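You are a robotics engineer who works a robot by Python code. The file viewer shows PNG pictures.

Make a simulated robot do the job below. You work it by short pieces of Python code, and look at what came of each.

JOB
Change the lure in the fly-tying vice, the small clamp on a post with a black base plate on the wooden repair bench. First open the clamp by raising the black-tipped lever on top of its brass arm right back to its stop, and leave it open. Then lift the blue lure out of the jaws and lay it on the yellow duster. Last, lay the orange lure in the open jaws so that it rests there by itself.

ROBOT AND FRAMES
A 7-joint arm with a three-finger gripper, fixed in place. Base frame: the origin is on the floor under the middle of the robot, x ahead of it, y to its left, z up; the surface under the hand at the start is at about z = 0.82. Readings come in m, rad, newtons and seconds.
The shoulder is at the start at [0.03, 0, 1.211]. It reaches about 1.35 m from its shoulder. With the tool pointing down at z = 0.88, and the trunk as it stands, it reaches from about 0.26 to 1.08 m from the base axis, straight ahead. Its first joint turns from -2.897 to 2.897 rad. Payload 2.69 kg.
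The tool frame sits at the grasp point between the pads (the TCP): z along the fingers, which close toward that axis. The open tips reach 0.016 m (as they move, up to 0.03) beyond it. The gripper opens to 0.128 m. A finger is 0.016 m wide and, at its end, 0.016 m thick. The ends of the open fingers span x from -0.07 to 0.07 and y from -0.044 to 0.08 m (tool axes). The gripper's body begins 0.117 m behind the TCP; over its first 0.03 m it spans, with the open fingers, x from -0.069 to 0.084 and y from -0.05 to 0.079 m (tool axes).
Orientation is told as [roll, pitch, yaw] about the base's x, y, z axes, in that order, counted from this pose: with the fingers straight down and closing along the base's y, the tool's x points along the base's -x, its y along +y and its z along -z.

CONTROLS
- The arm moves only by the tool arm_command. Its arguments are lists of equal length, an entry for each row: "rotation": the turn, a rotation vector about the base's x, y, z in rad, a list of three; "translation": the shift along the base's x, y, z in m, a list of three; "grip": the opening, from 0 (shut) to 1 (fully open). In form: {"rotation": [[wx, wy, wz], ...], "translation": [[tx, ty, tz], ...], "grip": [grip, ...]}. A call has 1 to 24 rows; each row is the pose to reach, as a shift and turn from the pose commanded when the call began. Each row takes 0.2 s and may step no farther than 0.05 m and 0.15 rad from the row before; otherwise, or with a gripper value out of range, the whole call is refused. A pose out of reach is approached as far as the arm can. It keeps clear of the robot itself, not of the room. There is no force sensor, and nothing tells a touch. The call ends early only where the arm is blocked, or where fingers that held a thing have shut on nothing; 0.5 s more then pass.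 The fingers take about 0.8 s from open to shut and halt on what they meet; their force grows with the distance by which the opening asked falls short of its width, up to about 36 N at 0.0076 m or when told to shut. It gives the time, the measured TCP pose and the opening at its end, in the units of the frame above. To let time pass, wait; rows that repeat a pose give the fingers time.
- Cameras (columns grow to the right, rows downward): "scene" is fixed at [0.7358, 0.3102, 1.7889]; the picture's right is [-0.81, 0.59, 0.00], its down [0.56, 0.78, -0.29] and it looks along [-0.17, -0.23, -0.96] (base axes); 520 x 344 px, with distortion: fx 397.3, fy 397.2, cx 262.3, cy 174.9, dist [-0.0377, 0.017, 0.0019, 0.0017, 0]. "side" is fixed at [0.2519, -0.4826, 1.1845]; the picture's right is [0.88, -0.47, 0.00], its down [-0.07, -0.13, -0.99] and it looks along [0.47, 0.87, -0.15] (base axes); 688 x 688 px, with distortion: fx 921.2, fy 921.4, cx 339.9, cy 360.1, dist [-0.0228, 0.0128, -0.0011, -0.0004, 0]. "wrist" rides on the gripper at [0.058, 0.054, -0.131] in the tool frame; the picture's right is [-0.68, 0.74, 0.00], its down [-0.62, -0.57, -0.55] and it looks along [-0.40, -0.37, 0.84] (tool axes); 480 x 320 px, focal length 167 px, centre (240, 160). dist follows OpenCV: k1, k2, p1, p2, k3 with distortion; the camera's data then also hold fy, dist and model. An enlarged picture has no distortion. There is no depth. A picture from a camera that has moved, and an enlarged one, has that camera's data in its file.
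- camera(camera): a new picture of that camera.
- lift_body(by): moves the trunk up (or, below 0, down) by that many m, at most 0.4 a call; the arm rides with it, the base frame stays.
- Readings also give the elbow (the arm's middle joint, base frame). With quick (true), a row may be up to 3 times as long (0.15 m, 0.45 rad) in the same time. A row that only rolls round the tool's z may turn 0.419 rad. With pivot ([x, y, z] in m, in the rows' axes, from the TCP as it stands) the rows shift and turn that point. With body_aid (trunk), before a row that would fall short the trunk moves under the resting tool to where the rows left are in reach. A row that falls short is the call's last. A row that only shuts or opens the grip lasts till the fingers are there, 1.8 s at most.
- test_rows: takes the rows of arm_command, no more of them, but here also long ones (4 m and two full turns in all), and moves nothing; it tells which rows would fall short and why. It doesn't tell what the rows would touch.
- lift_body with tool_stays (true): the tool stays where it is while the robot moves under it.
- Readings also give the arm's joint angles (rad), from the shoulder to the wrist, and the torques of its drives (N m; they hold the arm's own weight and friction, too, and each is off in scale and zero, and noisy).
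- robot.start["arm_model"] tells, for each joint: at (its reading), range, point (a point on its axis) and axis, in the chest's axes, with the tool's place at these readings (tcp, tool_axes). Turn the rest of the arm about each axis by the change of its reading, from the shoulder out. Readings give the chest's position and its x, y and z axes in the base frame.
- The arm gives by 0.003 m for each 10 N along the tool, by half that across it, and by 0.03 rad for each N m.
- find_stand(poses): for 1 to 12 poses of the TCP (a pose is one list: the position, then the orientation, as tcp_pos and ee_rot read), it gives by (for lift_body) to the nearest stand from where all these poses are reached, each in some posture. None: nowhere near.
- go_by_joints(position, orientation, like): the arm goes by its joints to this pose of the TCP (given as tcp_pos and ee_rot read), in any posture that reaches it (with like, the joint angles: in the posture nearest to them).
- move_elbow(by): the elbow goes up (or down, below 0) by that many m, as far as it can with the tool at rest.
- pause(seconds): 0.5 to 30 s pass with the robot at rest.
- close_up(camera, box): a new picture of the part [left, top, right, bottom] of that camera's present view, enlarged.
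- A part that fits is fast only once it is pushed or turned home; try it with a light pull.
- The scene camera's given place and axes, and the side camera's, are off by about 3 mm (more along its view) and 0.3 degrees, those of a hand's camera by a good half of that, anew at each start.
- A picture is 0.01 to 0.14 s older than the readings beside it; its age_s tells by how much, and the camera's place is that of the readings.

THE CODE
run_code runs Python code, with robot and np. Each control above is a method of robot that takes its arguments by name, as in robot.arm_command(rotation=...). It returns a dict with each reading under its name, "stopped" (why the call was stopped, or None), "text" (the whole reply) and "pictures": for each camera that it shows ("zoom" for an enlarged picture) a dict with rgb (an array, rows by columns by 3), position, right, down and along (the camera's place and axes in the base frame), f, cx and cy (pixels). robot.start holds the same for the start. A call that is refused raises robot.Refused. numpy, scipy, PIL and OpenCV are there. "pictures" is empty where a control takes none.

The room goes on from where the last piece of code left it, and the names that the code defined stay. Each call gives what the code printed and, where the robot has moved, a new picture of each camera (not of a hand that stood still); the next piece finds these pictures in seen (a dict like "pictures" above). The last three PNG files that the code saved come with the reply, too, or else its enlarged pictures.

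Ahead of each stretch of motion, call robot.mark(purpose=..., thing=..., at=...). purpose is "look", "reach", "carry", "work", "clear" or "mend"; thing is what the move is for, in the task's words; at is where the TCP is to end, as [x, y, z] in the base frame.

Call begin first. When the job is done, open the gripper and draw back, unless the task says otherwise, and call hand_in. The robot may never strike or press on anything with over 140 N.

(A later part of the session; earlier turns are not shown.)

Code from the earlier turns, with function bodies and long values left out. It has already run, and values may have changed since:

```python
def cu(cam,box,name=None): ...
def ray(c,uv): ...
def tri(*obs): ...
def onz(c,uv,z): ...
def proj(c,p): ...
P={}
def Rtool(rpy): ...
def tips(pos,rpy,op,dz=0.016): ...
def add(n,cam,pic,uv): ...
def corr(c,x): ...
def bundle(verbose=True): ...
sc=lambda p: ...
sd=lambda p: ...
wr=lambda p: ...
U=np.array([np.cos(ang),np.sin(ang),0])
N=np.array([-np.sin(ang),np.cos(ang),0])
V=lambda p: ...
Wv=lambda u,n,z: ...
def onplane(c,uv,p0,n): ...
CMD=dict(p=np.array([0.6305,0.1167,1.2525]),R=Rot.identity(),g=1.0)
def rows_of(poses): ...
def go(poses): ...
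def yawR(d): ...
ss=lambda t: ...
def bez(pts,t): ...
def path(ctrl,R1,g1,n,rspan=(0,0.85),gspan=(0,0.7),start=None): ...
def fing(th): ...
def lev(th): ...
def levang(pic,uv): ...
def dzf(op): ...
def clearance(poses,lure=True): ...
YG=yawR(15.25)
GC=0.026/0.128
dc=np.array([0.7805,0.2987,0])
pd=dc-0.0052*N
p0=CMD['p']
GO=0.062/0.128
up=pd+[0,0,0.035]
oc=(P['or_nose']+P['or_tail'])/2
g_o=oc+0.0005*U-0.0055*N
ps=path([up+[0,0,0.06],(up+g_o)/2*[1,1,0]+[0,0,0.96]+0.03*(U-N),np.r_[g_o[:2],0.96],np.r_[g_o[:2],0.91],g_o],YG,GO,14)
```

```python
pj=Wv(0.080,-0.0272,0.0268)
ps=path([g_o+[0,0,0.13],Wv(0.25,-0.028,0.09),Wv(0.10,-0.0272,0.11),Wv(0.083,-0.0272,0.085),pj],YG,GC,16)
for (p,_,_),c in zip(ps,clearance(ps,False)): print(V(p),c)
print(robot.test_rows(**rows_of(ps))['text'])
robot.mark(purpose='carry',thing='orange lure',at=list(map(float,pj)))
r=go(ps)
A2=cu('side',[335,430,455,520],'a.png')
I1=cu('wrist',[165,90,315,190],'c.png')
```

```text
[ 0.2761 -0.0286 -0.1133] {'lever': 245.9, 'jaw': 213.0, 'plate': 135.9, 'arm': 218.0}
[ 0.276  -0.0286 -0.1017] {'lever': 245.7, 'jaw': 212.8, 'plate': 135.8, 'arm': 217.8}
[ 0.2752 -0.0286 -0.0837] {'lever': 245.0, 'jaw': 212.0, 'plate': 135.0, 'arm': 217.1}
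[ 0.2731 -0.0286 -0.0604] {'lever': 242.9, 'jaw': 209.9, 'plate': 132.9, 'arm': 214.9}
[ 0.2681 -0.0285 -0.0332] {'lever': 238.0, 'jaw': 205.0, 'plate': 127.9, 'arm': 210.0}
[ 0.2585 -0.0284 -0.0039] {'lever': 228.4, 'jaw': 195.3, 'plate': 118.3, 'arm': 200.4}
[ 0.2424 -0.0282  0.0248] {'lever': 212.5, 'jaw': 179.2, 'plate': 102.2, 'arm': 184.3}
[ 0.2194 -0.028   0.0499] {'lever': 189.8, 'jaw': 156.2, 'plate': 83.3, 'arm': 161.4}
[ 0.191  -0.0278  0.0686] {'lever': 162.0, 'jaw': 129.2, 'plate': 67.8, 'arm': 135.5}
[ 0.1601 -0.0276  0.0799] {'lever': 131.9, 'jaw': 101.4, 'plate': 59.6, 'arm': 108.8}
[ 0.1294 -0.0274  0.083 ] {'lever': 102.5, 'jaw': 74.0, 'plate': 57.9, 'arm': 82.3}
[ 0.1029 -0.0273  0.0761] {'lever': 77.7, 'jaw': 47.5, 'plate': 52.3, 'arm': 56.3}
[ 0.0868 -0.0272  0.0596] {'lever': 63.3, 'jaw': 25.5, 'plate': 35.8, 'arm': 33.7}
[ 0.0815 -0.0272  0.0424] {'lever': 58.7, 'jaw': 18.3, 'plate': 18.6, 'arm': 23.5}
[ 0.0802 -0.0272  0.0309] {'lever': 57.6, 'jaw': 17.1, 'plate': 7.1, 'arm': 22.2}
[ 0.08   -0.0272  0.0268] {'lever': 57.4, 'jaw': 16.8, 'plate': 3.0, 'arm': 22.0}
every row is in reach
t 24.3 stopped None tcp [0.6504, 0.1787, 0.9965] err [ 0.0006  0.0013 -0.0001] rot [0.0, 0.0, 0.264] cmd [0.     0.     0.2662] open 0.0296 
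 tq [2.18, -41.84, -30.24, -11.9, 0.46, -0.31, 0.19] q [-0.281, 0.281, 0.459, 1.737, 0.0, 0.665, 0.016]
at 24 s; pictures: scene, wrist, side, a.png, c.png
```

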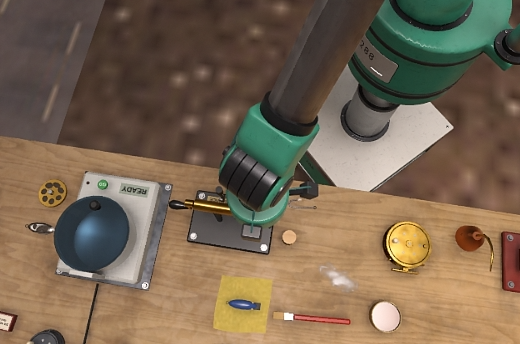

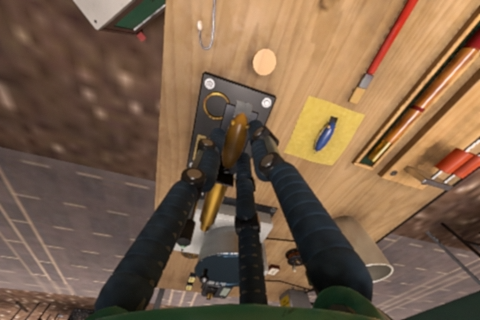

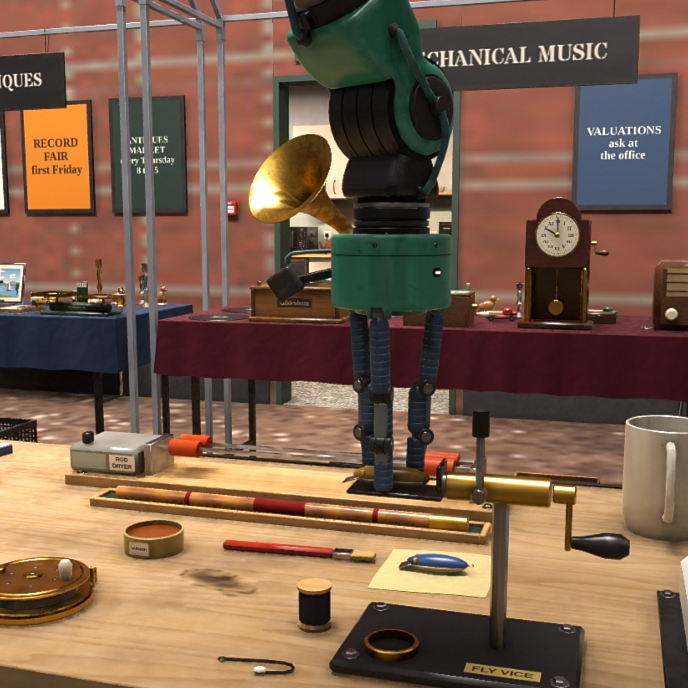

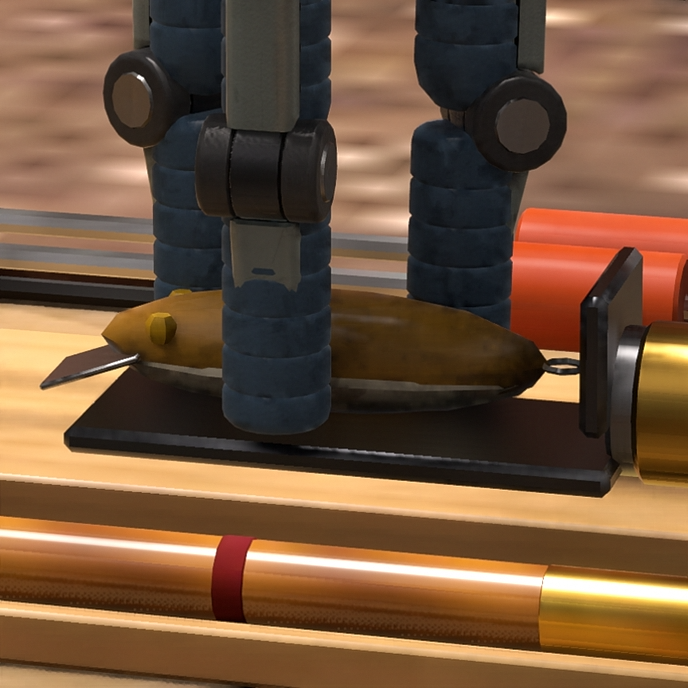

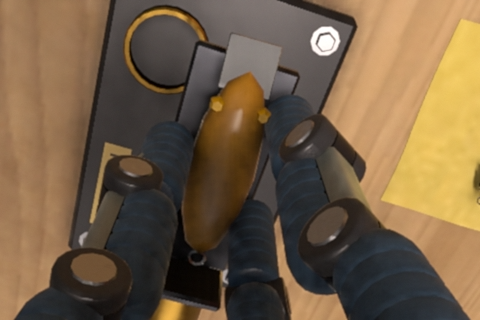

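```python
GO=0.056/0.128
end=pj+[0,0,0.16]+0.01*U
ps0=[(pj,YG,GO)]
ps=ps0+path([pj+[0,0,0.08],end],YG,0.8,8,gspan=(0.5,1),start=ps0[-1])
for c in clearance(ps,False): print(c)
robot.mark(purpose='clear',thing='orange lure',at=list(map(float,end)))
r=go(ps)
A2=cu('side',[330,395,530,605],'a.png')
C1=cu('scene',[170,170,320,340],'b.png')
I1=cu('wrist',[190,55,340,155],'c.png')
```

```text
{'lever': 51.5, 'jaw': 5.8, 'plate': 3.0, 'arm': 11.9}
{'lever': 51.5, 'jaw': 5.8, 'plate': 5.5, 'arm': 11.9}
{'lever': 51.6, 'jaw': 5.9, 'plate': 14.7, 'arm': 12.0}
{'lever': 51.8, 'jaw': 10.2, 'plate': 34.3, 'arm': 20.3}
{'lever': 52.5, 'jaw': 35.3, 'plate': 60.8, 'arm': 44.5}
{'lever': 55.2, 'jaw': 64.6, 'plate': 90.3, 'arm': 73.5}
{'lever': 69.1, 'jaw': 94.2, 'plate': 120.1, 'arm': 102.8}
{'lever': 87.8, 'jaw': 119.7, 'plate': 145.7, 'arm': 128.2}
{'lever': 102.4, 'jaw': 137.4, 'plate': 163.5, 'arm': 145.8}
t 27.0 stopped None tcp [0.6426, 0.1852, 1.1584] err [-0.0001  0.0007  0.0018] rot [-0.001, -0.006, 0.266] cmd [0.     0.     0.2662] open 0.1022 
 tq [2.08, -38.27, -22.63, -16.32, 0.39, -0.12, 0.26] q [-0.293, 0.155, 0.309, 1.756, 0.0, 0.918, 0.026]
at 27 s; pictures: scene, wrist, side, a.png, b.png, c.png
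```

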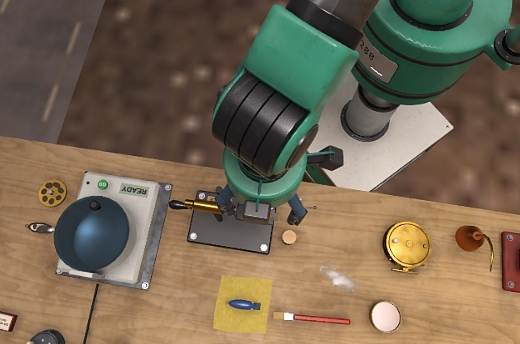

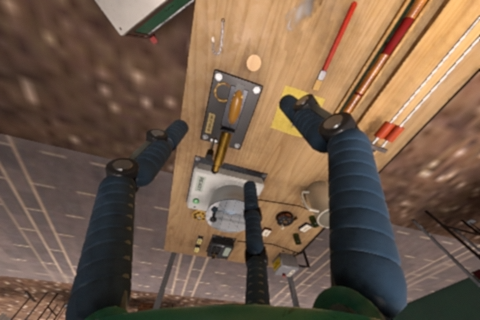

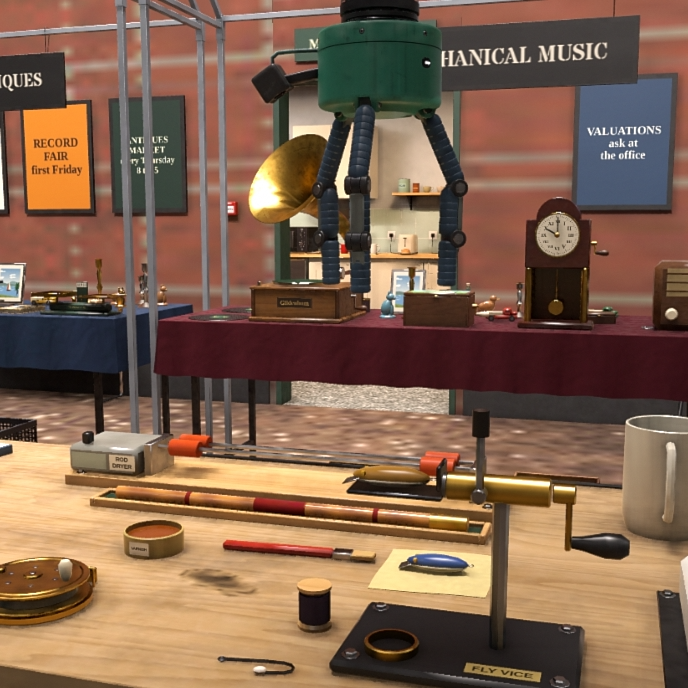

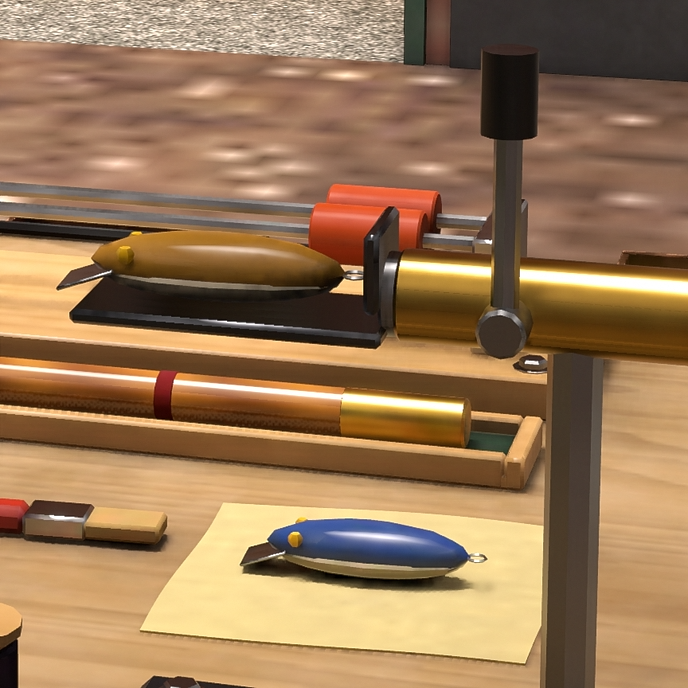

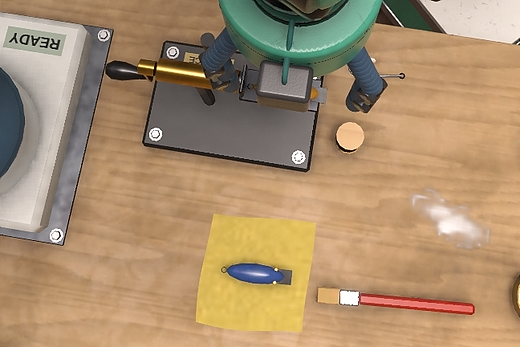

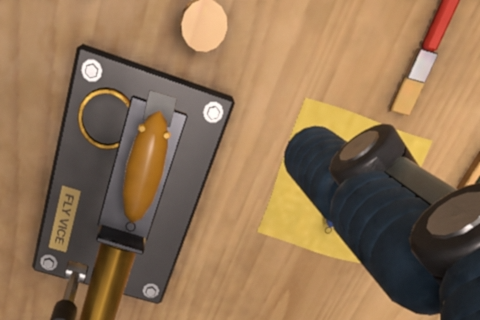

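Request:
hand_in()

```text
Handed in.
```

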